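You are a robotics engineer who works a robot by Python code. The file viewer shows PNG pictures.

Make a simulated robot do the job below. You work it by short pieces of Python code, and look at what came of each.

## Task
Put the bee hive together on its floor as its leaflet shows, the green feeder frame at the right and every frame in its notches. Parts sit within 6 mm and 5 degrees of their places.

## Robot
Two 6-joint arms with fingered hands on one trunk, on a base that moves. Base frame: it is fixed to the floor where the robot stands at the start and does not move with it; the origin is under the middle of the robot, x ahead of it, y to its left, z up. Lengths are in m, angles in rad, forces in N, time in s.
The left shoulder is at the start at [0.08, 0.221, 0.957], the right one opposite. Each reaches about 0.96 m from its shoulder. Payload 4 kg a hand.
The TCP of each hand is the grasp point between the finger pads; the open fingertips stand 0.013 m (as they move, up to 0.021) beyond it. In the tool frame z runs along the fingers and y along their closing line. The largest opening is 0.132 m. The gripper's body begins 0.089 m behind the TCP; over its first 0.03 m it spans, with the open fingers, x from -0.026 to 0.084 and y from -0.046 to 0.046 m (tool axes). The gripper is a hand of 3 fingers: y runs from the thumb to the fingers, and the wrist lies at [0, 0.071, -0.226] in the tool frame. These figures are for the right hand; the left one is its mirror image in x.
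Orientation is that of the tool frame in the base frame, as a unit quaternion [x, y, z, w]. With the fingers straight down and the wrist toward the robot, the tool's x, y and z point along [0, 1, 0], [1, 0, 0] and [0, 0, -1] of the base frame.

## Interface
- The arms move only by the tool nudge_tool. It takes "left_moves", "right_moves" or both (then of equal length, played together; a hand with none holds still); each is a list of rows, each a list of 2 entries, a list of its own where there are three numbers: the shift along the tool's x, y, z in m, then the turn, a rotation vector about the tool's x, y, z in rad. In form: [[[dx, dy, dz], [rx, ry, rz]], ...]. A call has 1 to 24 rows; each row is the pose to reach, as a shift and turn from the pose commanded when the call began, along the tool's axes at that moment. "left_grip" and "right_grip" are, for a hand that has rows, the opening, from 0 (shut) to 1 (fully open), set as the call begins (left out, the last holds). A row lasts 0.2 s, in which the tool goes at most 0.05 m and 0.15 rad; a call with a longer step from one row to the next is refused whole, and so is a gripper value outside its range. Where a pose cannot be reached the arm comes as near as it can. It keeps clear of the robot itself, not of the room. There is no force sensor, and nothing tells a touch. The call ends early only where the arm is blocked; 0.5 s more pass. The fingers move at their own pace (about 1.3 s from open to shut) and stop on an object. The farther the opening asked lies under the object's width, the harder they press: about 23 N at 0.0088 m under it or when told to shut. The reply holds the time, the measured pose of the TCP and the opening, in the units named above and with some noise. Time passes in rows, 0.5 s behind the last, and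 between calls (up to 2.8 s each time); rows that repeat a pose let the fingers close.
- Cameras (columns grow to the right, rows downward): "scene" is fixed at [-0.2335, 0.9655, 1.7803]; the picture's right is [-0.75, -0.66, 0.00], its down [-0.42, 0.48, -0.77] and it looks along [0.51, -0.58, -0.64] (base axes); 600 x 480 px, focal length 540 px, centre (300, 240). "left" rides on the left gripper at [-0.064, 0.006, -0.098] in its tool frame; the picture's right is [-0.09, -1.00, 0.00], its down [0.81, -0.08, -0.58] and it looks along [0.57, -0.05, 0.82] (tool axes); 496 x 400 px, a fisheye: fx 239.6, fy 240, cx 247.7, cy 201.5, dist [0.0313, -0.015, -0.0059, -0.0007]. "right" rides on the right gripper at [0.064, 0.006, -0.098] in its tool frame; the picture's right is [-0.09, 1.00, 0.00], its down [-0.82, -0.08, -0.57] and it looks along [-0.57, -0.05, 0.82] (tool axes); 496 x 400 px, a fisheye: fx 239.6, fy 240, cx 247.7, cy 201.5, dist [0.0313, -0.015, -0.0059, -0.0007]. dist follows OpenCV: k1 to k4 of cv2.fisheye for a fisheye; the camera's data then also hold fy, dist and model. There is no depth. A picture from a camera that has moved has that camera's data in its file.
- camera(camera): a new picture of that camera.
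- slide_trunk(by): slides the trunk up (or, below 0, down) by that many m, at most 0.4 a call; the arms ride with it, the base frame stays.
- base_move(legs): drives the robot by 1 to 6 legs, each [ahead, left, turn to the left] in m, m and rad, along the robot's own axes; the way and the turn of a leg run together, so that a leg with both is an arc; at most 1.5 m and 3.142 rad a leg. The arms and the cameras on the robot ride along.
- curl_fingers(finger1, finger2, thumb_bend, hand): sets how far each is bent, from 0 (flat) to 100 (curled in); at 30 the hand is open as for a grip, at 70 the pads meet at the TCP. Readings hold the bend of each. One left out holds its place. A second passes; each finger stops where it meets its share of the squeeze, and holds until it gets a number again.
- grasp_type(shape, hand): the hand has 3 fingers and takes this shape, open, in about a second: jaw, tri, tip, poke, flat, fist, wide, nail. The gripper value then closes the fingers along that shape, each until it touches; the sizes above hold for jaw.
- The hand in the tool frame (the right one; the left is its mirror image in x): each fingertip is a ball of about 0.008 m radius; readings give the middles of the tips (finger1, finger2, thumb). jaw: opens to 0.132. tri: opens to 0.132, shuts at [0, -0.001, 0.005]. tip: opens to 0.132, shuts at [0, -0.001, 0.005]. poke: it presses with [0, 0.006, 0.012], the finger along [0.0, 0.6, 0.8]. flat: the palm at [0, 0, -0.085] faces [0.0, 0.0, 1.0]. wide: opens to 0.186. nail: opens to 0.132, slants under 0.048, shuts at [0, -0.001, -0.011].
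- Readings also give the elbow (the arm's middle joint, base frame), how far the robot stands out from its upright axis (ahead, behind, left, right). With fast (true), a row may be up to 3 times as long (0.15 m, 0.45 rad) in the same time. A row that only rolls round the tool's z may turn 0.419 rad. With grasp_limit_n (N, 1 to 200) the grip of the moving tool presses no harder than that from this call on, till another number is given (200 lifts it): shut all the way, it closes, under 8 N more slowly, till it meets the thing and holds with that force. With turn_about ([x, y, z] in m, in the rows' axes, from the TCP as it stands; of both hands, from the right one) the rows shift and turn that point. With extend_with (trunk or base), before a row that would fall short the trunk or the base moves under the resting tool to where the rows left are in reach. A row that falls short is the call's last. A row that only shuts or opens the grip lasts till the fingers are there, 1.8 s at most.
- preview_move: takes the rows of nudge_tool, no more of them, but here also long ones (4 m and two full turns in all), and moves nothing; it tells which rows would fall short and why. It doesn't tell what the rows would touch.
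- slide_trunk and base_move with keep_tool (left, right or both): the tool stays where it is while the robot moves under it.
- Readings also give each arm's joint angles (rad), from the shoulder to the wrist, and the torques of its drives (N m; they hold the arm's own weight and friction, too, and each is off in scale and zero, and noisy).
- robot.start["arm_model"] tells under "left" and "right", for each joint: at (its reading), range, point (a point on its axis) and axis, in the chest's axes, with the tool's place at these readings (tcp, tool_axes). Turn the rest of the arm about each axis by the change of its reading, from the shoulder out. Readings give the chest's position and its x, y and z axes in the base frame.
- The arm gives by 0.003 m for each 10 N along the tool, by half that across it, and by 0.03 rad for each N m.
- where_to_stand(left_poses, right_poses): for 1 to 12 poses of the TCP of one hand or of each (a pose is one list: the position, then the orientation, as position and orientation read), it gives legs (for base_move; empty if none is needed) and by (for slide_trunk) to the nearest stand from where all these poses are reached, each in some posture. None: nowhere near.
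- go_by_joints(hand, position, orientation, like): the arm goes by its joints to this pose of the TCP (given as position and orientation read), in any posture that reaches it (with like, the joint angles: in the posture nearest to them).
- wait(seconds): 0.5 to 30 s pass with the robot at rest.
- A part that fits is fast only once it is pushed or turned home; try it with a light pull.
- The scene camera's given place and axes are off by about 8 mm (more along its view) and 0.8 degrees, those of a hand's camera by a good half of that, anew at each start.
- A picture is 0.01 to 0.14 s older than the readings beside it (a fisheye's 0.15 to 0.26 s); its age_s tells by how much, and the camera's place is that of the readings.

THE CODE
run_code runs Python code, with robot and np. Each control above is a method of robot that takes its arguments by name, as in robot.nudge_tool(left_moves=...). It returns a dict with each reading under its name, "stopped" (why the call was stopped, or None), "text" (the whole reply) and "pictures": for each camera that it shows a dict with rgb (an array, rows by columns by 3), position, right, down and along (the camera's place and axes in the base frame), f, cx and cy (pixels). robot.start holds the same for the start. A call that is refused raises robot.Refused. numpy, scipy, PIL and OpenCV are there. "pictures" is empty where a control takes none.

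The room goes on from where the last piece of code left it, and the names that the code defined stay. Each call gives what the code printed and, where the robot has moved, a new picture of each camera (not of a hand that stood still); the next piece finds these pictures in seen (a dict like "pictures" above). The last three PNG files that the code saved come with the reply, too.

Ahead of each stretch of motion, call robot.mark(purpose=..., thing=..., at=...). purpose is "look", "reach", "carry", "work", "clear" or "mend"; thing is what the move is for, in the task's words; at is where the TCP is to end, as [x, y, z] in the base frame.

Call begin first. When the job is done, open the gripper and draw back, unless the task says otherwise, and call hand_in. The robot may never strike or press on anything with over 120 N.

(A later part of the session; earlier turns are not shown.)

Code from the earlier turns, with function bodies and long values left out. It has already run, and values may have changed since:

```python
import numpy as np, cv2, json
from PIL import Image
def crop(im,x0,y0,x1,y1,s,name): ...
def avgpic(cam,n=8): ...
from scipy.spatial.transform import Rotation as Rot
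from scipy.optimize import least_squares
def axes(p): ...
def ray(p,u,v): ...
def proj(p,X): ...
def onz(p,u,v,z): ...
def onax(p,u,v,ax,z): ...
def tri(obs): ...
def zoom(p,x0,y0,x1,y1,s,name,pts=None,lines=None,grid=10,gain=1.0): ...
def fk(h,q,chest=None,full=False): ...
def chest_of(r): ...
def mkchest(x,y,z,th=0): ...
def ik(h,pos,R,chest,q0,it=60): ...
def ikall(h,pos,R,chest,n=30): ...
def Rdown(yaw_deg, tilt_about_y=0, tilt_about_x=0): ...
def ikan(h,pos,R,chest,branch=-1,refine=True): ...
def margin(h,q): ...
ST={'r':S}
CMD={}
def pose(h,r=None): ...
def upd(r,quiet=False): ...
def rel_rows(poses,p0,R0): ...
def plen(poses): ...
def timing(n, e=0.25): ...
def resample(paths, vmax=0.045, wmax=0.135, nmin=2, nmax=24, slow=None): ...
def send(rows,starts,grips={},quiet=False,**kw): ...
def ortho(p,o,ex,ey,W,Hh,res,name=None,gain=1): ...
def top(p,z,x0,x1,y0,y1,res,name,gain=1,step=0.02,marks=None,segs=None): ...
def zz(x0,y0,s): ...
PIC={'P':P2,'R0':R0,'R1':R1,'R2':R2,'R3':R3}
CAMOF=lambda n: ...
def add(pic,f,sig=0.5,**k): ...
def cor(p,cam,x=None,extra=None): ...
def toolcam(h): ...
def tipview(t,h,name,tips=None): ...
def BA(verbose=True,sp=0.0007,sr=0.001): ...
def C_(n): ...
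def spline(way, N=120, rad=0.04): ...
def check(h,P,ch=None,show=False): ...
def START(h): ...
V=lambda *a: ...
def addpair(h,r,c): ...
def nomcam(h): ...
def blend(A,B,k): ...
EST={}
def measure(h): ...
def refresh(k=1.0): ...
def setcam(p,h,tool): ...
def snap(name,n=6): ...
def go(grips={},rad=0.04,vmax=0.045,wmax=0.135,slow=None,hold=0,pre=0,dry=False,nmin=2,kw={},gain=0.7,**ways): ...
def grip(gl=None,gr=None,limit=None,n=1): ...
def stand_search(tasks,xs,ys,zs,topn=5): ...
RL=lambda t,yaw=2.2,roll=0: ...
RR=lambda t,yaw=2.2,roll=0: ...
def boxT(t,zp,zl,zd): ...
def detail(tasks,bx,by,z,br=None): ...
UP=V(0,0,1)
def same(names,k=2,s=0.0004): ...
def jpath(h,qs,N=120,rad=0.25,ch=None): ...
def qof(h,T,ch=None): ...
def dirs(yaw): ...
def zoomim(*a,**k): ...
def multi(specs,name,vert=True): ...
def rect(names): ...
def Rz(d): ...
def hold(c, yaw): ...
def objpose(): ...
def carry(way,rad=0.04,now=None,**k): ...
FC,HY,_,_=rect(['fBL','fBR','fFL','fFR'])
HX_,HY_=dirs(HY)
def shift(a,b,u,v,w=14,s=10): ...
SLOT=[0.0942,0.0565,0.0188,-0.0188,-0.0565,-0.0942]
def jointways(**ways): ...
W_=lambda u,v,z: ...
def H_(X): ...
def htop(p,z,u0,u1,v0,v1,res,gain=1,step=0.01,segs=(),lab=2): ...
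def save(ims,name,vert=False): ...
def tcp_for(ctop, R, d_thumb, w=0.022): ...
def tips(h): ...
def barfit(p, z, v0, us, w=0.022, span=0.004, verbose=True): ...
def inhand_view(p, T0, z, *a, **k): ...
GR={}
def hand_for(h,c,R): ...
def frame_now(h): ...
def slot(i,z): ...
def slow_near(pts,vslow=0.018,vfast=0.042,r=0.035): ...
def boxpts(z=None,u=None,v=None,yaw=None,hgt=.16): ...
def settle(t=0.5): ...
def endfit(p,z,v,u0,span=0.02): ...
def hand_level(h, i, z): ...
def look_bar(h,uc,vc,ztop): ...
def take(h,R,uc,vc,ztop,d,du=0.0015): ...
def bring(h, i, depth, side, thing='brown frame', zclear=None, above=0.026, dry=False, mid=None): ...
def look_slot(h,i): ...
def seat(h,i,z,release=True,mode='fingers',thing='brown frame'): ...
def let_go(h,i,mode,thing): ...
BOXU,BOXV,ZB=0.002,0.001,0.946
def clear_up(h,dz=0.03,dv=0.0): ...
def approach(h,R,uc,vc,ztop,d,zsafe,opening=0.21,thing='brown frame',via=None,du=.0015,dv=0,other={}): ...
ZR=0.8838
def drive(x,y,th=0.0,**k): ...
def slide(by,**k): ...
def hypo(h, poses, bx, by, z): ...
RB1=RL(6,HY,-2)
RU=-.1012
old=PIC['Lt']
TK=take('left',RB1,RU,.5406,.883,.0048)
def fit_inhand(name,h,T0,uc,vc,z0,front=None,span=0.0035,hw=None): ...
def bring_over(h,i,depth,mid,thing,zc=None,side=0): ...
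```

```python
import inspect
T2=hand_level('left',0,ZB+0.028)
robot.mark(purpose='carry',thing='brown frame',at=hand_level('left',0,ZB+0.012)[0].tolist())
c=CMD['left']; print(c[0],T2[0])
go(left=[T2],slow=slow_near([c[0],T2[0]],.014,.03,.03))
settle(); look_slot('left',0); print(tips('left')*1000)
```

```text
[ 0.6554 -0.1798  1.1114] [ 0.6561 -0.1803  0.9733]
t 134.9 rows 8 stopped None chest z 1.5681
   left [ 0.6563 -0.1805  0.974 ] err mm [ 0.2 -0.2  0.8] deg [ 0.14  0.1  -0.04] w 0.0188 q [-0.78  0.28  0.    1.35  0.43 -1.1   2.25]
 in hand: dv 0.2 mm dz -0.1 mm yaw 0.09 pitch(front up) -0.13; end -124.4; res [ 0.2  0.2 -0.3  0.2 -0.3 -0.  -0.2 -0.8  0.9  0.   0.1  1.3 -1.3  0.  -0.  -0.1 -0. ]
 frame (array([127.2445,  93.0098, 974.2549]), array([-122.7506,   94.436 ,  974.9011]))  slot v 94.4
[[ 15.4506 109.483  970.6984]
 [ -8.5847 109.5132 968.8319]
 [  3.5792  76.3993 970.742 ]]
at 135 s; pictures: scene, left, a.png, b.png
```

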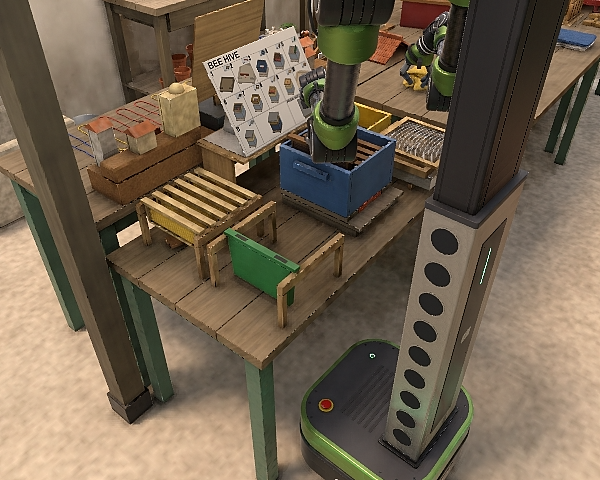

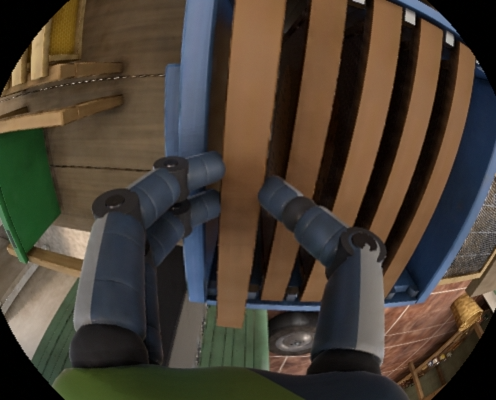

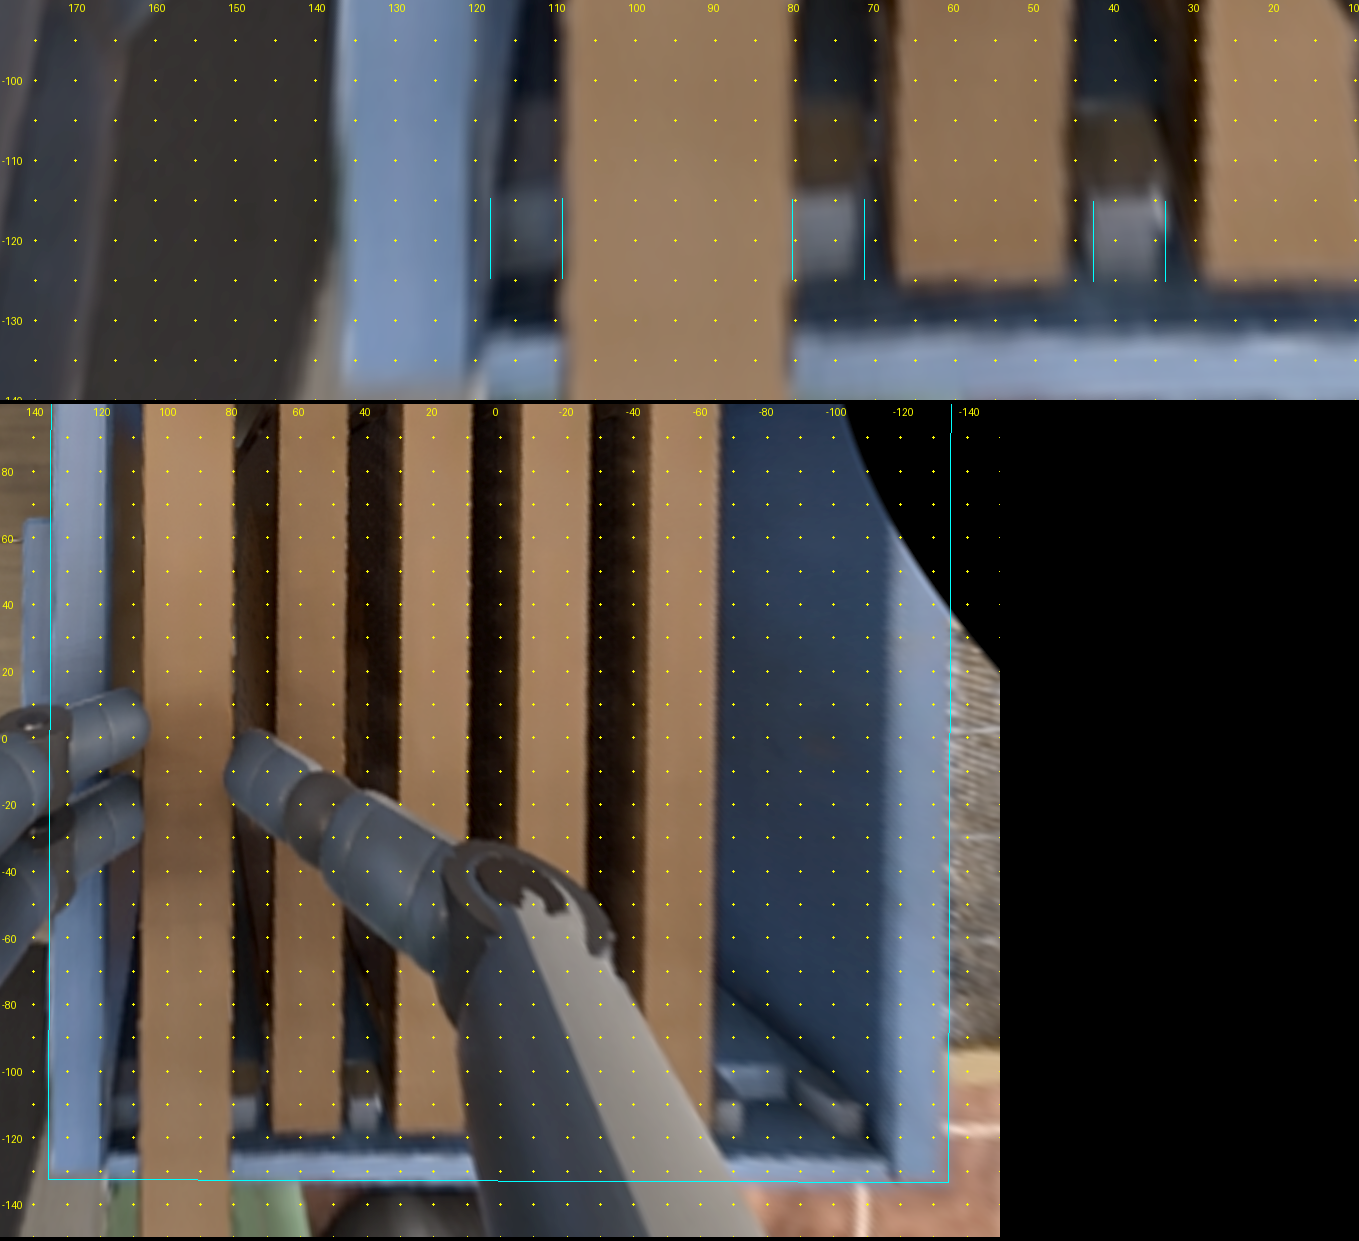

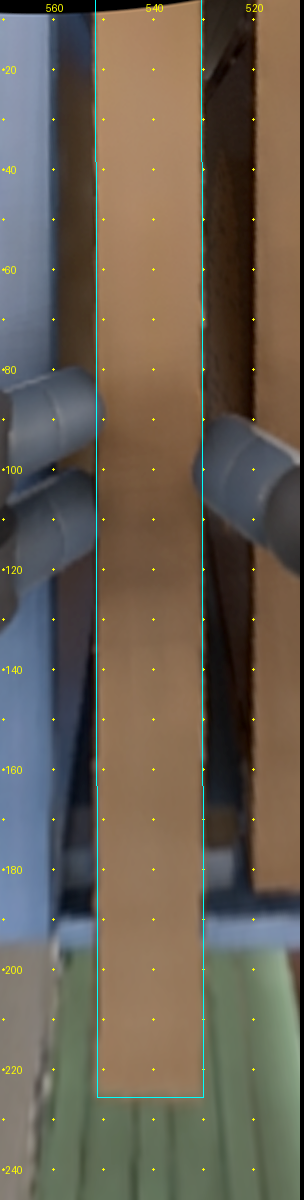

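```python
seat('left',0,ZB+0.0122,mode=0.2)
```

```text
t 136.7 rows 4 stopped None chest z 1.5681
   left [ 0.6563 -0.1785  0.9567] err mm [ 0.2  1.3 -0.9] deg [ 0.04 -0.04 -0.16] w 0.0188 q [-0.78  0.28  0.    1.3   0.44 -1.05  2.22]
 frame (array([127.204 ,  94.8923, 957.0656]), array([-122.7907,   96.4605,  957.4858])) slot v 94.4 [-2.89, 25.0, -0.18, 9.17, 0.72, 0.09, -0.4] [65.0, 65.0, 64.0]
t 137.9 left [ 0.656  -0.1791  0.9571] w 0.0265 [[-0.0124, 0.0215, 0.0056], [0.0122, 0.0197, 0.0046], [0.0003, -0.021, 0.003]] [-2.68, 20.78, 0.02, 7.52, 0.47, -0.12, -0.29]
[[-0.0124, 0.0215, 0.0056], [0.0122, 0.0197, 0.0046], [0.0003, -0.021, 0.003]]
at 138 s; pictures: scene, left, a.png
```

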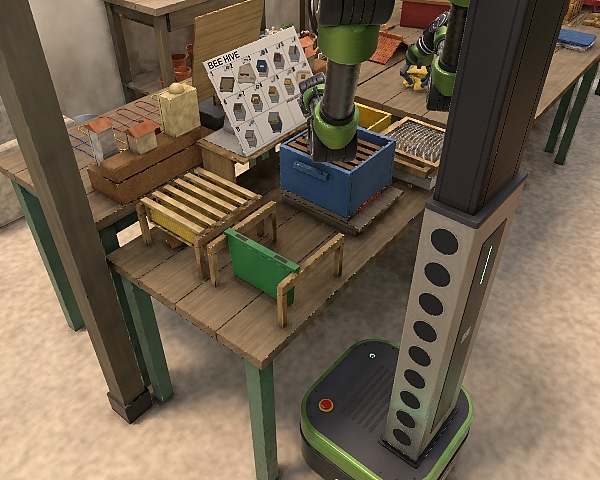

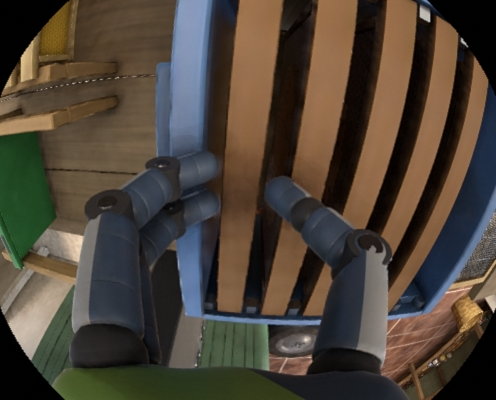

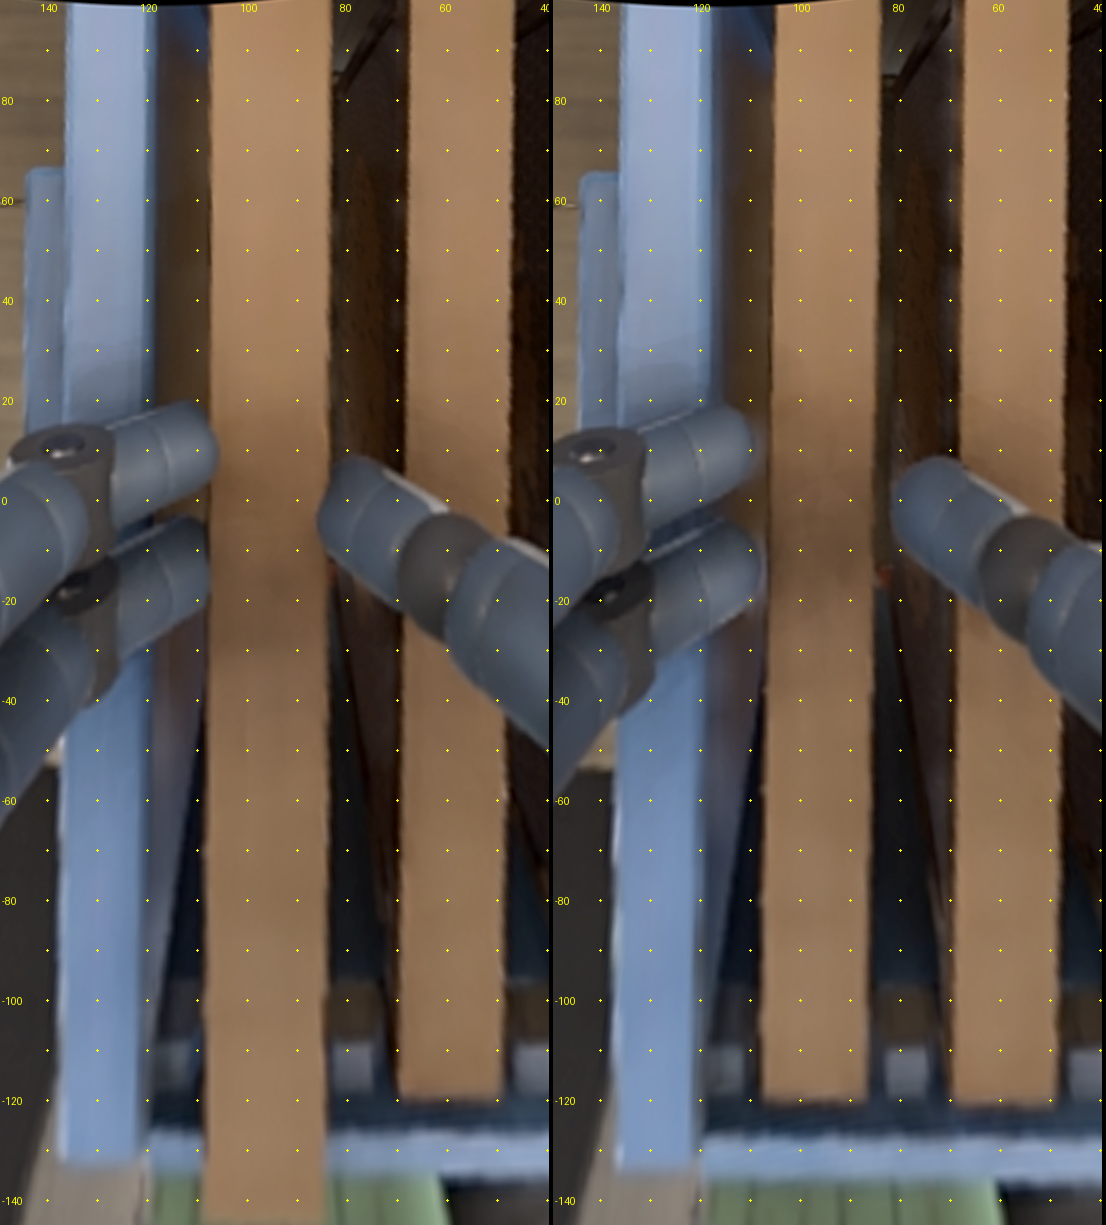

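```python
snap('Rp'); snap('P9') if False else None
p=C_('Rp')
save([htop(p,ZB-.002,-.15,.15,-.15,.15,.0004,1.3)],'a.png')
Image.fromarray(cv2.resize(p['rgb'],None,fx=2,fy=2,interpolation=cv2.INTER_CUBIC)).save('b.png')
RG=RL(10,HY,3)
g=tcp_for(W_(RU,.495,.883),RG,.004)
detail([('left',g,RG),('left',V(*g[:2],1.118),RG)],.208,.003,1.568)
s6=tcp_for(W_(BOXU,SLOT[5],ZB+.012),RG,.004)
for bx,by in [(.22,-.465),(.2,-.465),(.18,-.465),(.2,-.3)]:
    print(bx,by); detail([('left',s6,RG),('left',V(*s6[:2],1.118),RG),('left',V(g[0]+bx-.208,g[1]+by,1.118),RG)],bx,by,1.568)
```

```text
left [0.5382 0.2179 0.882 ] (array([ 0.35, -0.38,  0.  ,  1.75,  0.76, -1.51,  1.08]), np.float64(0.5), array([0.19, 0.19, 1.21]))
   left [0.5382 0.2179 1.118 ] (array([ 0.35, -0.35,  0.  ,  2.43,  0.87, -2.01,  1.6 ]), np.float64(-0.0), array([0.2 , 0.19, 1.2 ]))
0.22 -0.465
   left [ 0.661  -0.3676  0.957 ] (array([-0.13, -0.15,  0.  ,  1.78,  0.73, -1.38,  1.61]), np.float64(0.63), array([ 0.28, -0.24,  1.19]))
   left [ 0.661  -0.3676  1.118 ] (array([-0.13, -0.07,  0.  ,  2.18,  0.73, -1.74,  1.93]), np.float64(0.27), array([ 0.31, -0.25,  1.19]))
   left [ 0.5502 -0.2471  1.118 ] (array([ 0.36, -0.35,  0.  ,  2.42,  0.87, -2.02,  1.6 ]), np.float64(-0.01), array([ 0.21, -0.28,  1.2 ]))
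0.2 -0.465
   left [ 0.661  -0.3676  0.957 ] (array([-0.12, -0.1 ,  0.  ,  1.73,  0.73, -1.38,  1.61]), np.float64(0.62), array([ 0.28, -0.24,  1.19]))
   left [ 0.661  -0.3676  1.118 ] (array([-0.12, -0.02,  0.  ,  2.13,  0.73, -1.74,  1.92]), np.float64(0.27), array([ 0.31, -0.25,  1.19]))
   left [ 0.5302 -0.2471  1.118 ] (array([ 0.36, -0.35,  0.  ,  2.42,  0.87, -2.02,  1.6 ]), np.float64(-0.01), array([ 0.19, -0.28,  1.2 ]))
0.18 -0.465
   left [ 0.661  -0.3676  0.957 ] (array([-0.11, -0.05,  0.  ,  1.68,  0.73, -1.39,  1.6 ]), np.float64(0.62), array([ 0.28, -0.25,  1.19]))
   left [ 0.661  -0.3676  1.118 ] (array([-0.11,  0.03,  0.  ,  2.07,  0.73, -1.74,  1.91]), np.float64(0.27), array([ 0.31, -0.25,  1.2 ]))
   left [ 0.5102 -0.2471  1.118 ] (array([ 0.36, -0.35,  0.  ,  2.42,  0.87, -2.02,  1.6 ]), np.float64(-0.01), array([ 0.17, -0.28,  1.2 ]))
0.2 -0.3
   left [ 0.661  -0.3676  0.957 ] (array([-0.54,  0.05,  0.  ,  1.57,  0.6 , -1.11,  1.95]), np.float64(0.9), array([ 0.33, -0.11,  1.2 ]))
   left [ 0.661  -0.3676  1.118 ] (array([-0.54,  0.12,  0.  ,  1.96,  0.53, -1.5 ,  2.2 ]), np.float64(0.5), array([ 0.35, -0.12,  1.2 ]))
   left [ 0.5302 -0.0821  1.118 ] (array([ 0.36, -0.35,  0.  ,  2.42,  0.87, -2.02,  1.6 ]), np.float64(-0.01), array([ 0.19, -0.11,  1.2 ]))
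at 138 s; pictures: a.png, b.png
```

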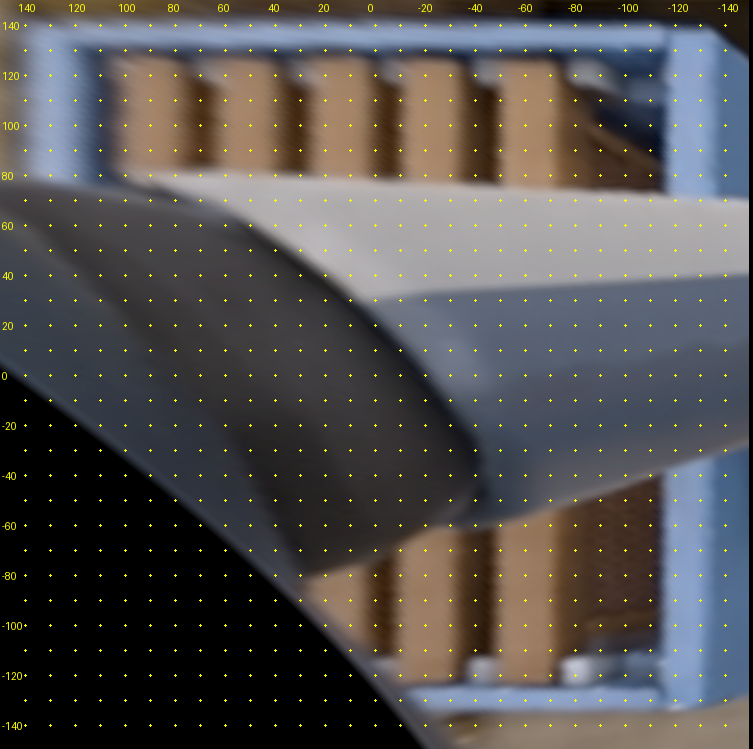

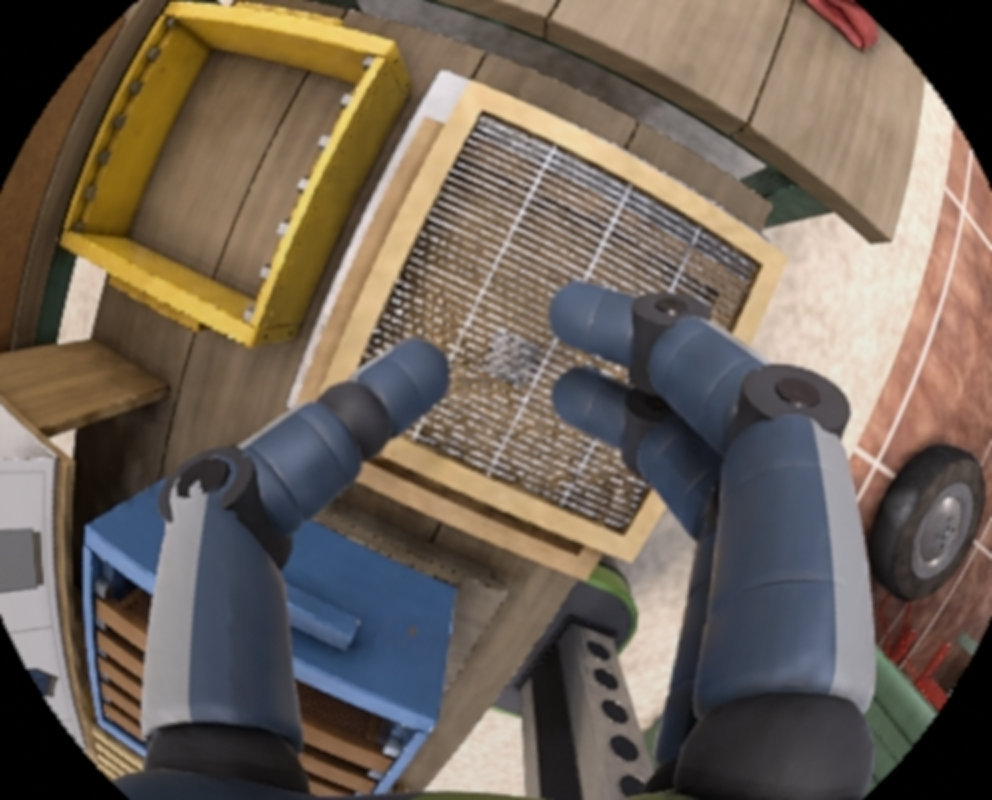

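```python
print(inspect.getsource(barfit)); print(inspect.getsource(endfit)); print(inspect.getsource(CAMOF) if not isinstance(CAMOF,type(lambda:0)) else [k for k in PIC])
P=avgpic('scene',6); PS=cor(P,'scene')
save([htop(PS,.883,-.26,.06,.40,.60,.0004,1.3,segs=[((RU-.125,.495+s),(RU+.125,.495+s)) for s in (.011,-.011)])],'a.png')
c=CMD['left']; g=tcp_for(W_(RU+.0015,.495,.883),RG,.004)
way=[(c[0]+UP*.035,c[1]),(W_(-.05,.30,.99),RG),(V(*g[:2],.883+.065),RG),(g+UP*.018,RG)]
_=go(left=way,rad=[0,.025,.06,.045,0],slow=slow_near([c[0],g+UP*.018],0.016,0.047,0.03),dry=True)
```

```text
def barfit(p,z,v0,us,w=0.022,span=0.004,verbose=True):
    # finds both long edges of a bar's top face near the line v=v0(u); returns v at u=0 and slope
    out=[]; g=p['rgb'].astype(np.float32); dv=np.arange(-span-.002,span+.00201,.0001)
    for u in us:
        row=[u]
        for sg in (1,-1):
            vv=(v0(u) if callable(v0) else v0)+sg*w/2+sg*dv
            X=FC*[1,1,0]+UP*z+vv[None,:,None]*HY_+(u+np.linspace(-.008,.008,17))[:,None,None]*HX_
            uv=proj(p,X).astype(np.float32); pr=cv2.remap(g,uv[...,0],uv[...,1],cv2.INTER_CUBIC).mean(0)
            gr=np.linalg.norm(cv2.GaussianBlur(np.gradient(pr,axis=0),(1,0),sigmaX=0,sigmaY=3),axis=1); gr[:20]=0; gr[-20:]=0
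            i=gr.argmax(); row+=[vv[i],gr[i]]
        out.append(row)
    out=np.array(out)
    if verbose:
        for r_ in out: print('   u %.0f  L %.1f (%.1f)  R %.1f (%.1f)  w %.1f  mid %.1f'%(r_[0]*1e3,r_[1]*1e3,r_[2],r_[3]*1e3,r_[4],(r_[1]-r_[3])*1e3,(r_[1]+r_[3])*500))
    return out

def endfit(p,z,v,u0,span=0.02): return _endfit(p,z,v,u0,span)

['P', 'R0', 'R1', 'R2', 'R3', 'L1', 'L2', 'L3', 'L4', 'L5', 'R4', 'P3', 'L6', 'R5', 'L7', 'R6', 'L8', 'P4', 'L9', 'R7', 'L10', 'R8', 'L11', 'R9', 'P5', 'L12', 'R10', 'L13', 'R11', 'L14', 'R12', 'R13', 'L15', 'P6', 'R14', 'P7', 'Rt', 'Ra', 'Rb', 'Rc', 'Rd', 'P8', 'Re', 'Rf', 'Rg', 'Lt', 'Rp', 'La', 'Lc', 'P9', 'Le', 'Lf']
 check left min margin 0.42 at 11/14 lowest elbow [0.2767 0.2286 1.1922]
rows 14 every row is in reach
at 138 s; pictures: scene, a.png
```

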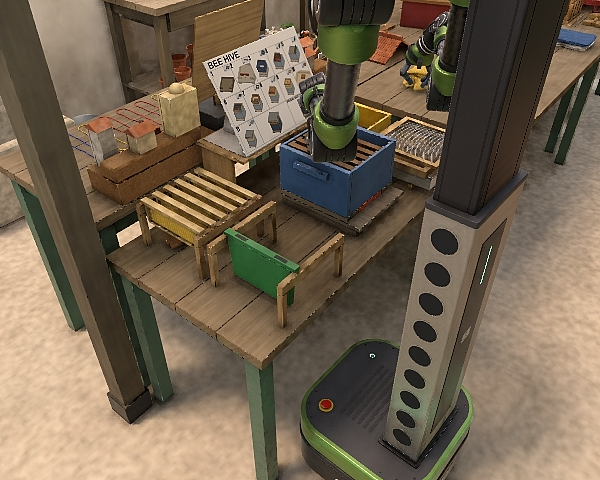

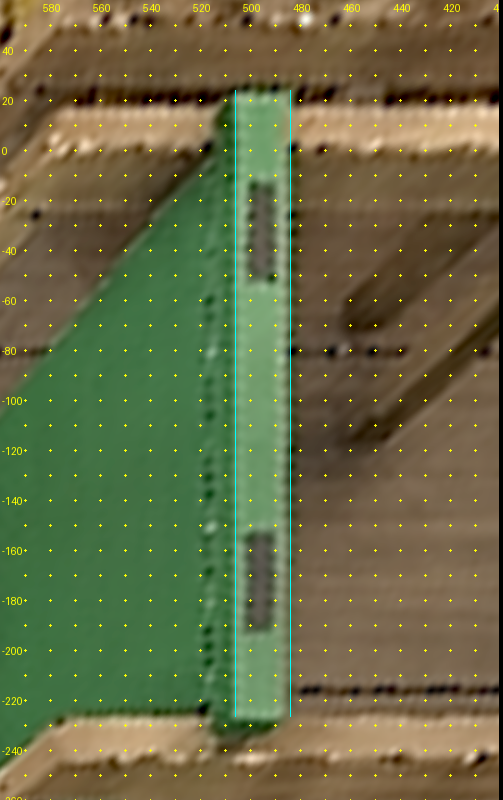

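```python
robot.mark(purpose='reach',thing='green feeder frame',at=g.tolist())
way=[(c[0]+UP*.035,c[1]),(W_(-.05,.30,.99),RG),(V(*g[:2],.883+.065),RG),(g+UP*.018,RG)]
go(left=way,rad=[0,.025,.06,.045,0],slow=slow_near([c[0],g+UP*.018],0.016,0.047,0.03),grips={'left':0.22})
settle(); print(look_bar('left',RU,.4955,.883))
```

```text
t 141.5 rows 14 stopped None chest z 1.5667
   left [0.5402 0.2202 0.8981] err mm [ 0.5  2.3 -1.8] deg [-0.17 -0.2  -0.28] w 0.0305 q [ 0.34 -0.38  0.    1.8   0.76 -1.55  1.11]
   u -31  L 507.9 (11.7)  R 489.0 (7.9)  w 18.9  mid 498.4
   u -51  L 508.0 (11.9)  R 484.4 (7.1)  w 23.6  mid 496.2
   u -71  L 508.3 (9.4)  R 484.6 (4.7)  w 23.7  mid 496.4
   u -151  L 507.3 (6.0)  R 485.2 (4.8)  w 22.1  mid 496.2
   u -176  L 502.4 (5.5)  R 486.5 (3.7)  w 15.9  mid 494.4
   u -201  L 507.8 (2.8)  R 485.8 (2.8)  w 22.0  mid 496.8
 bar v 497.0 yaw 0.23 end -124.9 -> top is -0.1 mm higher than taken
[[ -86.417   518.9844  894.3406]
 [-111.2046  520.5252  890.3998]
 [ -99.7498  473.8708  895.6016]]
(np.float64(0.49696779467059), np.float64(0.23435350717946443), np.float64(-7.391555623941043e-05))
at 142 s; pictures: scene, left, a.png
```

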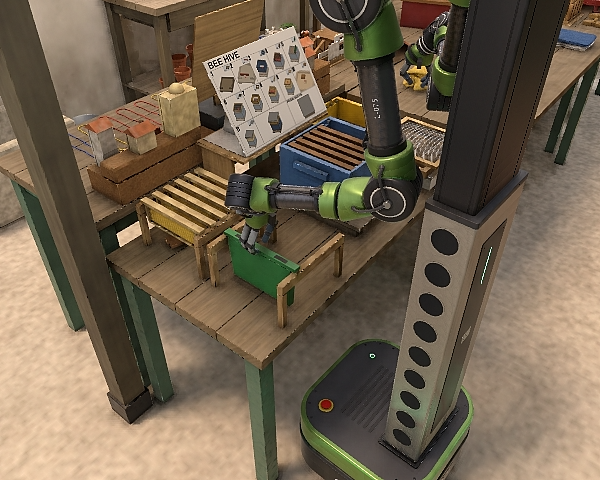

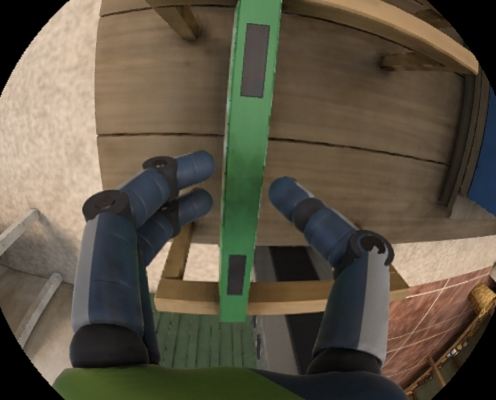

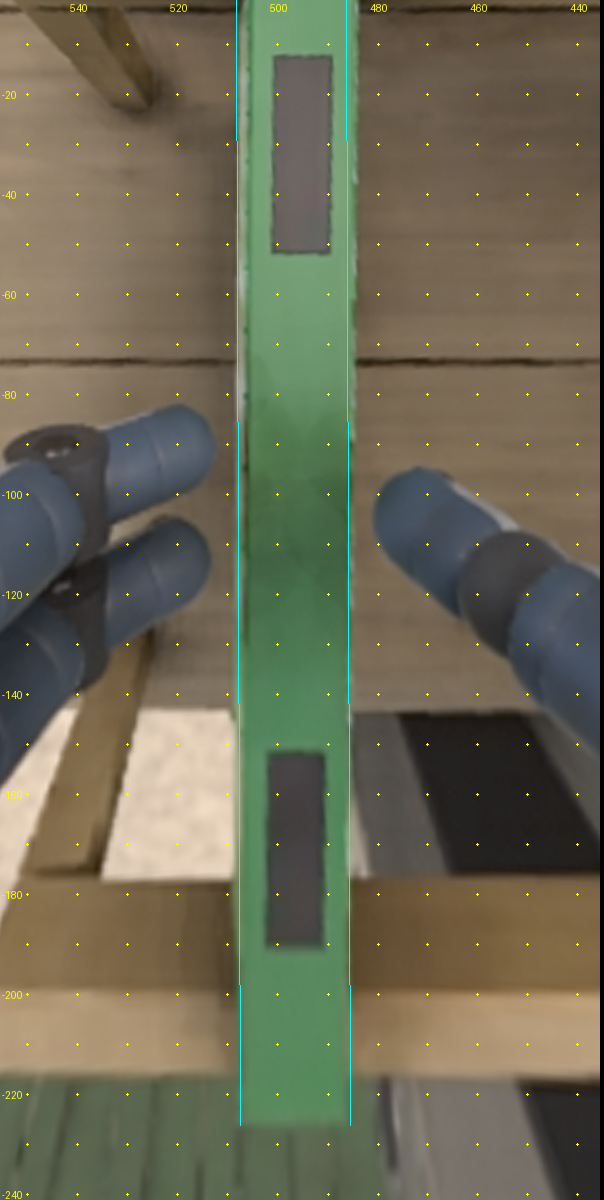

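```python
RG=RL(8.5,HY-.5,1)
TK=take('left',RG,RU-.0003,.4959,.883,.004,du=.001)
```

```text
t 143.0 rows 2 stopped None chest z 1.5667
   left [0.5402 0.2191 0.8833] err mm [1.2 0.5 0.7] deg [0.11 0.1  0.33] w 0.0305 q [ 0.29 -0.37  0.    1.76  0.73 -1.5   1.15]
[[ -86.7501  518.2161  879.9792]
 [-111.6605  519.7059  876.8837]
 [ -99.7233  472.9803  879.9041]]
t 144.3 left [0.5398 0.219  0.8829] w 0.0194 [[-0.0126, 0.016, 0.0053], [0.0123, 0.0159, 0.0049], [-0.0003, -0.0165, 0.0037]] [-3.03, 5.07, -0.37, 7.68, 0.98, -0.37, -0.35]
[[ -86.9843  512.2007  879.2929]
 [-111.6761  512.1828  876.0529]
 [ -99.5601  479.7682  879.5826]]
 in hand: dv 0.6 mm dz 2.0 mm yaw -0.62 pitch(front up) -0.49; end -126.4; res [ 0.7 -0.5  1.1 -0.9  0.8 -0.8  0.5 -2.4 -0.1  0.6  0.3 -1.1  0.7 -0.3  0.   3.3 -0.2]
at 144 s; pictures: scene, left, a.png
```

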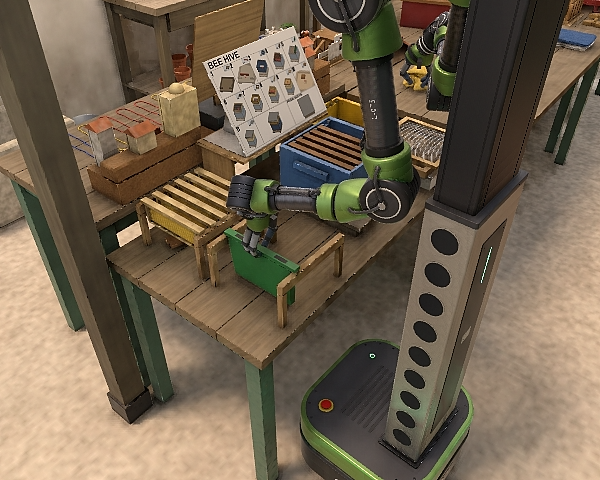

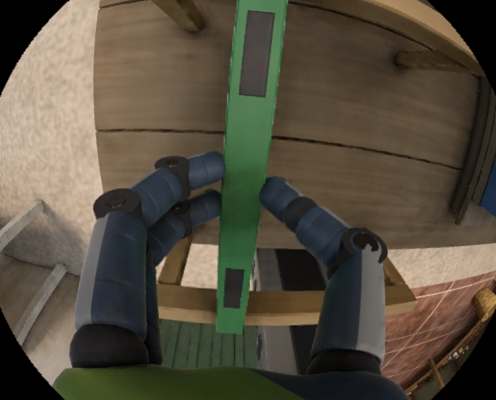

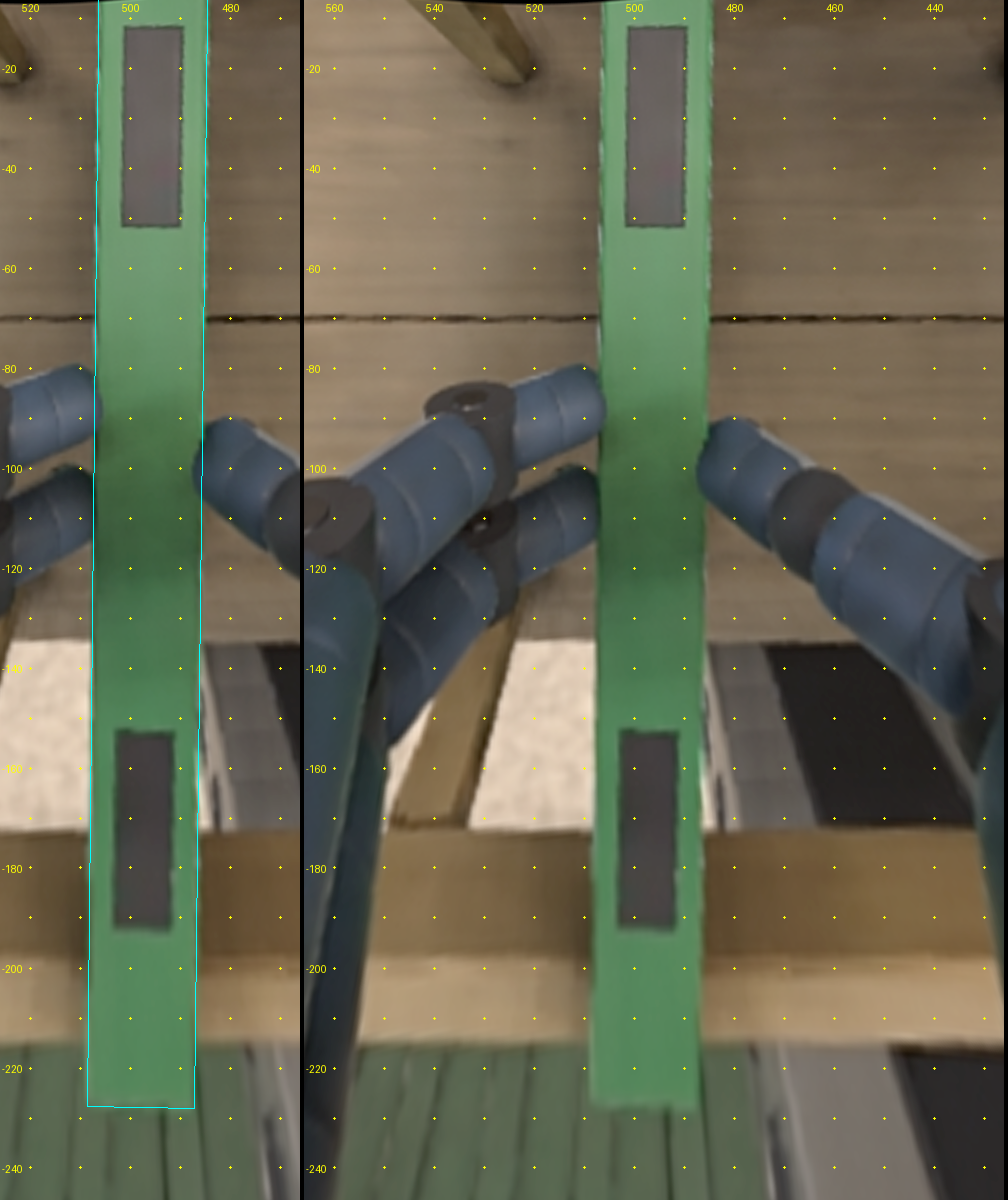

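```python
def edge1(p,z,u,v,axis,half,span=.003):
    # strongest edge near (u,v); axis 0: the edge is crossed along u, 1: along v
    g=p['rgb'].astype(np.float32); d=np.arange(-span-.002,span+.00201,.0001); w=np.linspace(-half,half,15)
    U=u+(d[None,:] if axis==0 else w[:,None])+0*d[None,:]+0*w[:,None]; Vv=v+(w[:,None] if axis==0 else d[None,:])+0*d[None,:]+0*w[:,None]
    X=FC*[1,1,0]+UP*z+Vv[...,None]*HY_+U[...,None]*HX_
    uv=proj(p,X).astype(np.float32); pr=cv2.remap(g,uv[...,0],uv[...,1],cv2.INTER_CUBIC).mean(0)
    gr=np.linalg.norm(cv2.GaussianBlur(np.gradient(pr,axis=0),(1,0),sigmaX=0,sigmaY=3),axis=1); gr[:20]=0; gr[-20:]=0
    i=gr.argmax(); return ((u+d[i],v) if axis==0 else (u,v+d[i]))
GE=[(0,.09,0),(0,.05,0),(0,-.05,0),(0,-.09,0),(0,-.125,0),(1,.07,.006),(1,.07,-.006),(1,-.07,.006),(1,-.07,-.006)]
def fit_green(name,h,T0,uc,vc,z0):
    q=dict(PIC[name]); setcam(q,h,T0); q=cor(q,h)
    E=[edge1(q,z0,uc+a,vc+b-.01*a,ax,.003 if ax==0 else .012,.006 if ax==0 else .0025) for ax,a,b in GE]
    def model(x): return W_(uc+x[4],x[0],z0+x[1]),Rz(HY+x[2])@Rot.from_euler('y',x[3],degrees=True).as_matrix()
    def res(x):
        c,R=model(x); out=[]
        for (ax,a,b),(u,v) in zip(GE,E):
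            o=q['position']; d=W_(u,v,z0)-o; X=R.T@(o+d*((c-o)@R[:,2])/(d@R[:,2])-c); out.append((X[0]-a if ax==0 else X[1]-b)/.0003)
        return np.array(out+[x[1]/.001,x[3]/3])
    s=least_squares(res,[vc,0,0,0,0],loss='soft_l1',x_scale=[.001,.001,1,1,.001]); c,R=model(s.x)
    print(' in hand: dv %.1f dz %.1f yaw %.2f pitch(front up) %.2f du %.1f; res'%((s.x[0]-vc)*1e3,s.x[1]*1e3,s.x[2],s.x[3],s.x[4]*1e3),res(s.x).round(1))
    GR[h]=(T0[1].T@(c-T0[0]),T0[1].T@R)
    cs=[c+R@V(a,b,0) for a,b in [(.125,.011),(-.125,.011),(-.125,-.011),(.125,-.011)]]
    cs=[H_(q['position']+(X-q['position'])*(z0-q['position'][2])/(X[2]-q['position'][2]))[:2] for X in cs]
    return htop(q,z0,uc-.145,uc+.095,vc-.03,vc+.03,.0002,1.3,segs=[(cs[0],cs[1]),(cs[1],cs[2]),(cs[2],cs[3])])
fit_green('La','left',*TK)
robot.mark(purpose='carry',thing='green feeder frame',at=s6.tolist())
c=CMD['left']; go(left=[(c[0]+UP*.03,c[1])],vmax=.012); settle(); snap('Lb')
print(ST['r']['left_joint torques'],ST['r']['left_fingertips'])
save([fit_green('Lb','left',*TK)],'a.png'); print(frame_now('left'))
```

```text
in hand: dv 0.7 dz 5.0 yaw -0.65 pitch(front up) -1.22 du 2.5; res [ 2.4 -9.5 -0.1  0.9 -0.6 -0.8  0.8 -0.5  0.5  5.  -0.4]
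t 145.5 rows 3 stopped None chest z 1.5667
   left [0.5384 0.2175 0.9112] err mm [-1.4 -1.4 -1.9] deg [-0.01  0.06  0.13] w 0.0195 q [ 0.29 -0.39  0.    1.86  0.72 -1.56  1.21]
[-2.59, 3.75, -0.25, 7.95, 0.98, -0.29, -0.42] [[-0.0126, 0.016, 0.0053], [0.0123, 0.0159, 0.0049], [-0.0003, -0.0165, 0.0037]]
 in hand: dv 0.8 dz 4.8 yaw -1.07 pitch(front up) -1.39 du 2.5; res [ 2.4 -9.4 -0.1  1.  -0.6 -0.7  0.7 -0.7  0.7  4.8 -0.5]
(array([ 24.3985, 492.9831, 919.0645]), array([-225.491 ,  497.4365,  913.1166]))
at 146 s; pictures: scene, left, a.png
```

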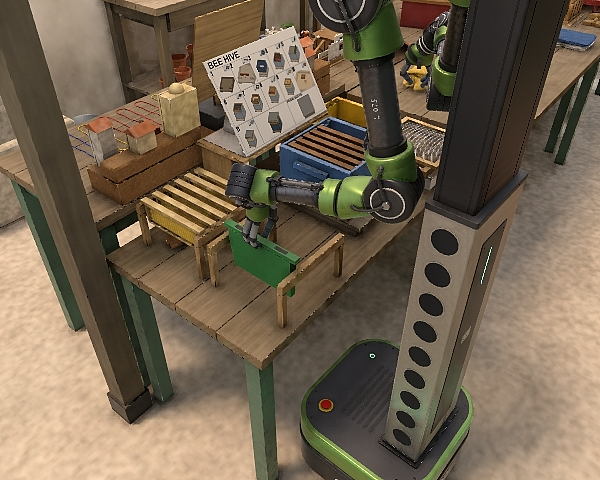

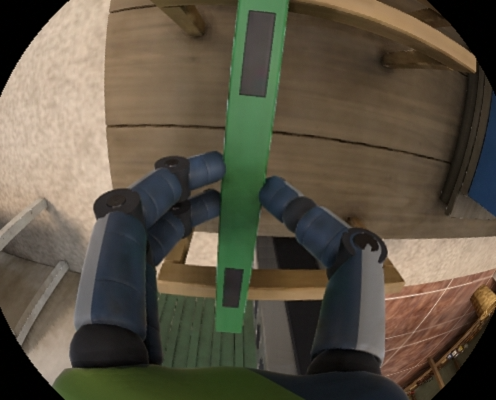

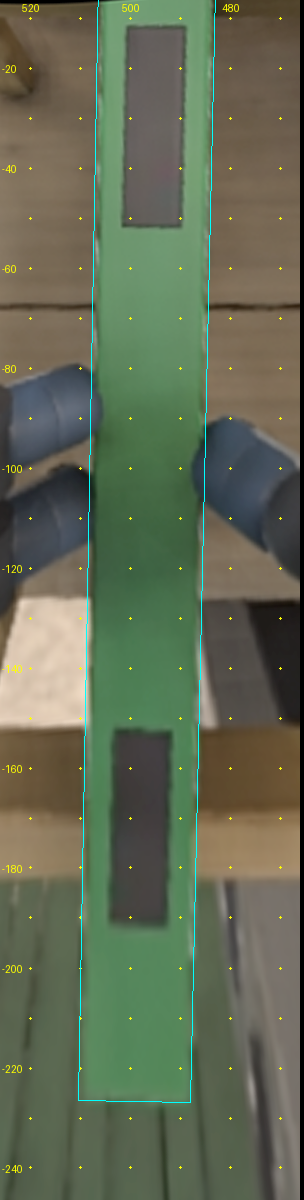

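```python
src=inspect.getsource(fit_green).replace(".006 if ax==0 else .0025",".0025 if a>0 or ax==1 else .005")
exec(src)
fit_green('La','left',*TK); im=fit_green('Lb','left',*TK); print(frame_now('left'))
T6=hand_level('left',5,ZB+.147+.02); print(T6[0])
b=ST['r']['robot x, y, heading']; D=V(.21-b[0],-.465-b[1],0); print(D)
c=CMD['left']
way=[(V(*c[0][:2],1.05)+V(.012,-.0,0),c[1]),(T6[0]-D,T6[1])]
_=go(left=way,rad=[0,.03,0],slow=slow_near([c[0]],.02,.04,.04),dry=2)
```

```text
in hand: dv 0.5 dz 0.8 yaw -0.71 pitch(front up) -0.12 du -0.4; res [ 0.3 -0.2 -0.2  0.3 -0.2  0.2 -0.2  0.  -0.   0.8 -0. ]
 in hand: dv 0.7 dz 0.6 yaw -1.13 pitch(front up) -0.30 du -0.4; res [ 0.2 -0.2 -0.2  0.3 -0.2  0.3 -0.3 -0.2  0.2  0.6 -0.1]
(array([ 21.5136, 492.6941, 912.5203]), array([-228.4393,  497.3983,  911.3337]))
[ 0.6634 -0.3678  1.1124]
[ 0.0079 -0.4706  0.    ]
    [0.5393 0.2177 0.9206] [ 0.29 -0.39  0.    1.89  0.73 -1.58  1.22] [0.181 0.192 1.206]
    [0.5411 0.2177 0.9405] [ 0.29 -0.4   0.    1.95  0.73 -1.62  1.26] [0.18  0.192 1.206]
    [0.5436 0.2177 0.9698] [ 0.29 -0.4   0.    2.03  0.73 -1.68  1.32] [0.179 0.192 1.206]
    [0.5468 0.2177 1.0066] [ 0.29 -0.39  0.    2.13  0.74 -1.76  1.4 ] [0.183 0.193 1.205]
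    [0.5539 0.2132 1.0439] [ 0.26 -0.36  0.    2.22  0.76 -1.83  1.5 ] [0.192 0.199 1.202]
    [0.5756 0.1903 1.0649] [ 0.15 -0.3   0.    2.24  0.76 -1.81  1.63] [0.212 0.212 1.197]
    [0.5999 0.1638 1.0793] [ 0.05 -0.22  0.    2.22  0.74 -1.79  1.75] [0.238 0.221 1.193]
    [0.6241 0.1372 1.0937] [-0.05 -0.14  0.    2.2   0.72 -1.77  1.85] [0.268 0.224 1.191]
    [0.6446 0.1148 1.1059] [-0.11 -0.07  0.    2.16  0.7  -1.76  1.92] [0.295 0.222 1.191]
    [0.6555 0.1028 1.1124] [-0.14 -0.03  0.    2.14  0.69 -1.75  1.96] [0.31  0.22  1.191]
 check left min margin 0.18 at 4/10 lowest elbow [0.2949 0.2223 1.1907]
rows 10 every row is in reach
at 146 s; pictures: scene
```

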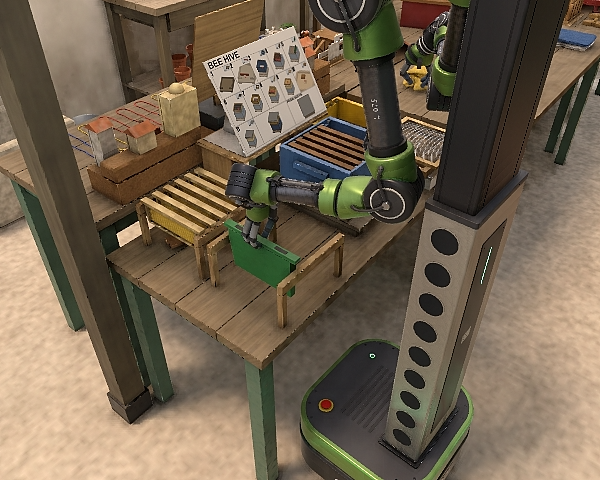

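```python
def two(c,yaw,half,tilt,roll=0):
    Y=Rz(yaw)@V(0,1,0)
    return [('left',c+Y*half,RL(tilt,yaw,roll)),('right',c-Y*half,RR(tilt,yaw,roll))]
for tilt in (0,8,15,22):
  for roll in (0,12):
    tasks=two(V(.5642,-.6555,.832),2,.126,tilt,roll)+two(V(.60,-.64,.98),2,.126,tilt,roll)+two(W_(BOXU,0,.98),1.7,.126,tilt,roll)
    print(tilt,roll,stand_search(tasks,[.1,.14,.18,.22],[-.40,-.44,-.47],[1.50,1.54,1.57],3))
tasks=two(V(.5642,-.6555,.832),2,.126,8,12)+two(V(.60,-.64,.98),2,.126,8,12)+two(W_(BOXU,0,.98),1.7,.126,8,12)
detail(tasks,.2,-.465,1.567)
```

```text
0 0 [(0.13, 0.1, -0.47, 1.57), (0.1, 0.1, -0.44, 1.57), (0.09, 0.14, -0.47, 1.57)]
0 12 [(0.07, 0.1, -0.47, 1.57), (0.04, 0.1, -0.44, 1.57), (0.02, 0.14, -0.47, 1.57)]
8 0 [(0.2, 0.1, -0.47, 1.57), (0.17, 0.14, -0.47, 1.57), (0.17, 0.1, -0.44, 1.57)]
8 12 [(0.12, 0.1, -0.47, 1.57), (0.08, 0.1, -0.44, 1.57), (0.07, 0.14, -0.47, 1.57)]
15 0 [(0.28, 0.1, -0.47, 1.57), (0.24, 0.14, -0.47, 1.57), (0.24, 0.1, -0.44, 1.57)]
15 12 [(0.16, 0.1, -0.47, 1.57), (0.12, 0.14, -0.47, 1.57), (0.12, 0.1, -0.44, 1.57)]
22 0 [(0.3, 0.1, -0.44, 1.57), (0.27, 0.14, -0.44, 1.57), (0.27, 0.1, -0.47, 1.57)]
22 12 [(0.21, 0.1, -0.47, 1.57), (0.17, 0.1, -0.44, 1.57), (0.16, 0.14, -0.47, 1.57)]
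   left [ 0.5598 -0.5296  0.832 ] (array([-0.6 , -0.12,  0.  ,  1.33,  1.  , -0.77,  1.54]), np.float64(1.03), array([ 0.27, -0.24,  1.19]))
   right [ 0.5686 -0.7814  0.832 ] (array([ 0.67, -0.01,  0.  ,  1.22, -2.41,  1.78, -2.41]), np.float64(0.23), array([ 0.3 , -0.71,  1.19]))
   left [ 0.5956 -0.5141  0.98  ] (array([-0.49, -0.16,  0.  ,  1.81,  0.78, -1.14,  1.89]), np.float64(0.75), array([ 0.26, -0.24,  1.19]))
   right [ 0.6044 -0.7659  0.98  ] (array([ 0.58, -0.06,  0.  ,  1.72, -2.26,  2.02, -1.99]), np.float64(-0.01), array([ 0.29, -0.69,  1.19]))
   left [ 0.6549 -0.1477  0.98  ] (array([ 0.55,  0.06,  0.  ,  1.58,  0.9 , -1.94,  1.19]), np.float64(0.07), array([ 0.33, -0.21,  1.2 ]))
   right [ 0.6624 -0.3996  0.98  ] (array([-0.44,  0.04,  0.  ,  1.61, -2.32,  1.22, -1.35]), np.float64(0.55), array([ 0.33, -0.66,  1.19]))
at 146 s; pictures: none, as the robot has not moved
```

```python
robot.mark(purpose='carry',thing='green feeder frame',at=hand_level('left',5,ZB+.012)[0].tolist())
c=CMD['left']
way=[(V(*c[0][:2],1.06),c[1]),(V(.675,T6[0][1]+.4706,T6[0][2]+.005),T6[1])]
go(left=way,rad=[0,.025,0],slow=slow_near([c[0]],.02,.04,.04))
print(ST['r']['left_width'])
if ST['ok'] and ST['r']['left_width']>.015:
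    drive(.13,-.465); settle(); snap('Lb'); snap('Rp')
    im=fit_green('Lb','left',*TK); print(frame_now('left'))
    D=boxpts(); cs=[H_(D[k])[:2] for k in ('BL','FL','FR','BR','BL')]
    save([htop(C_('Lb'),ZB,-.16,.16,-.16,.16,.0003,1.3,segs=list(zip(cs[:-1],cs[1:])))],'a.png')
```

```text
t 148.8 rows 11 stopped None chest z 1.5663
   left [0.6753 0.1042 1.1178] err mm [0.3 1.4 0.4] deg [ 0.07 -0.01 -0.41] w 0.0194 q [-0.14  0.02  0.    2.1   0.69 -1.77  1.96]
0.0194
base [0.1286, -0.4775, 0.007] stopped None []
 in hand: dv 0.0 dz 0.8 yaw -0.66 pitch(front up) 0.01 du -0.3; res [ 0.1 -0.  -0.1 -0.1  0.1  0.2 -0.2  0.2 -0.2  0.8  0. ]
(array([  67.3454, -101.104 , 1119.1391]), array([-182.6545, -101.2838, 1118.9249]))
at 153 s; pictures: scene, right, left, a.png
```

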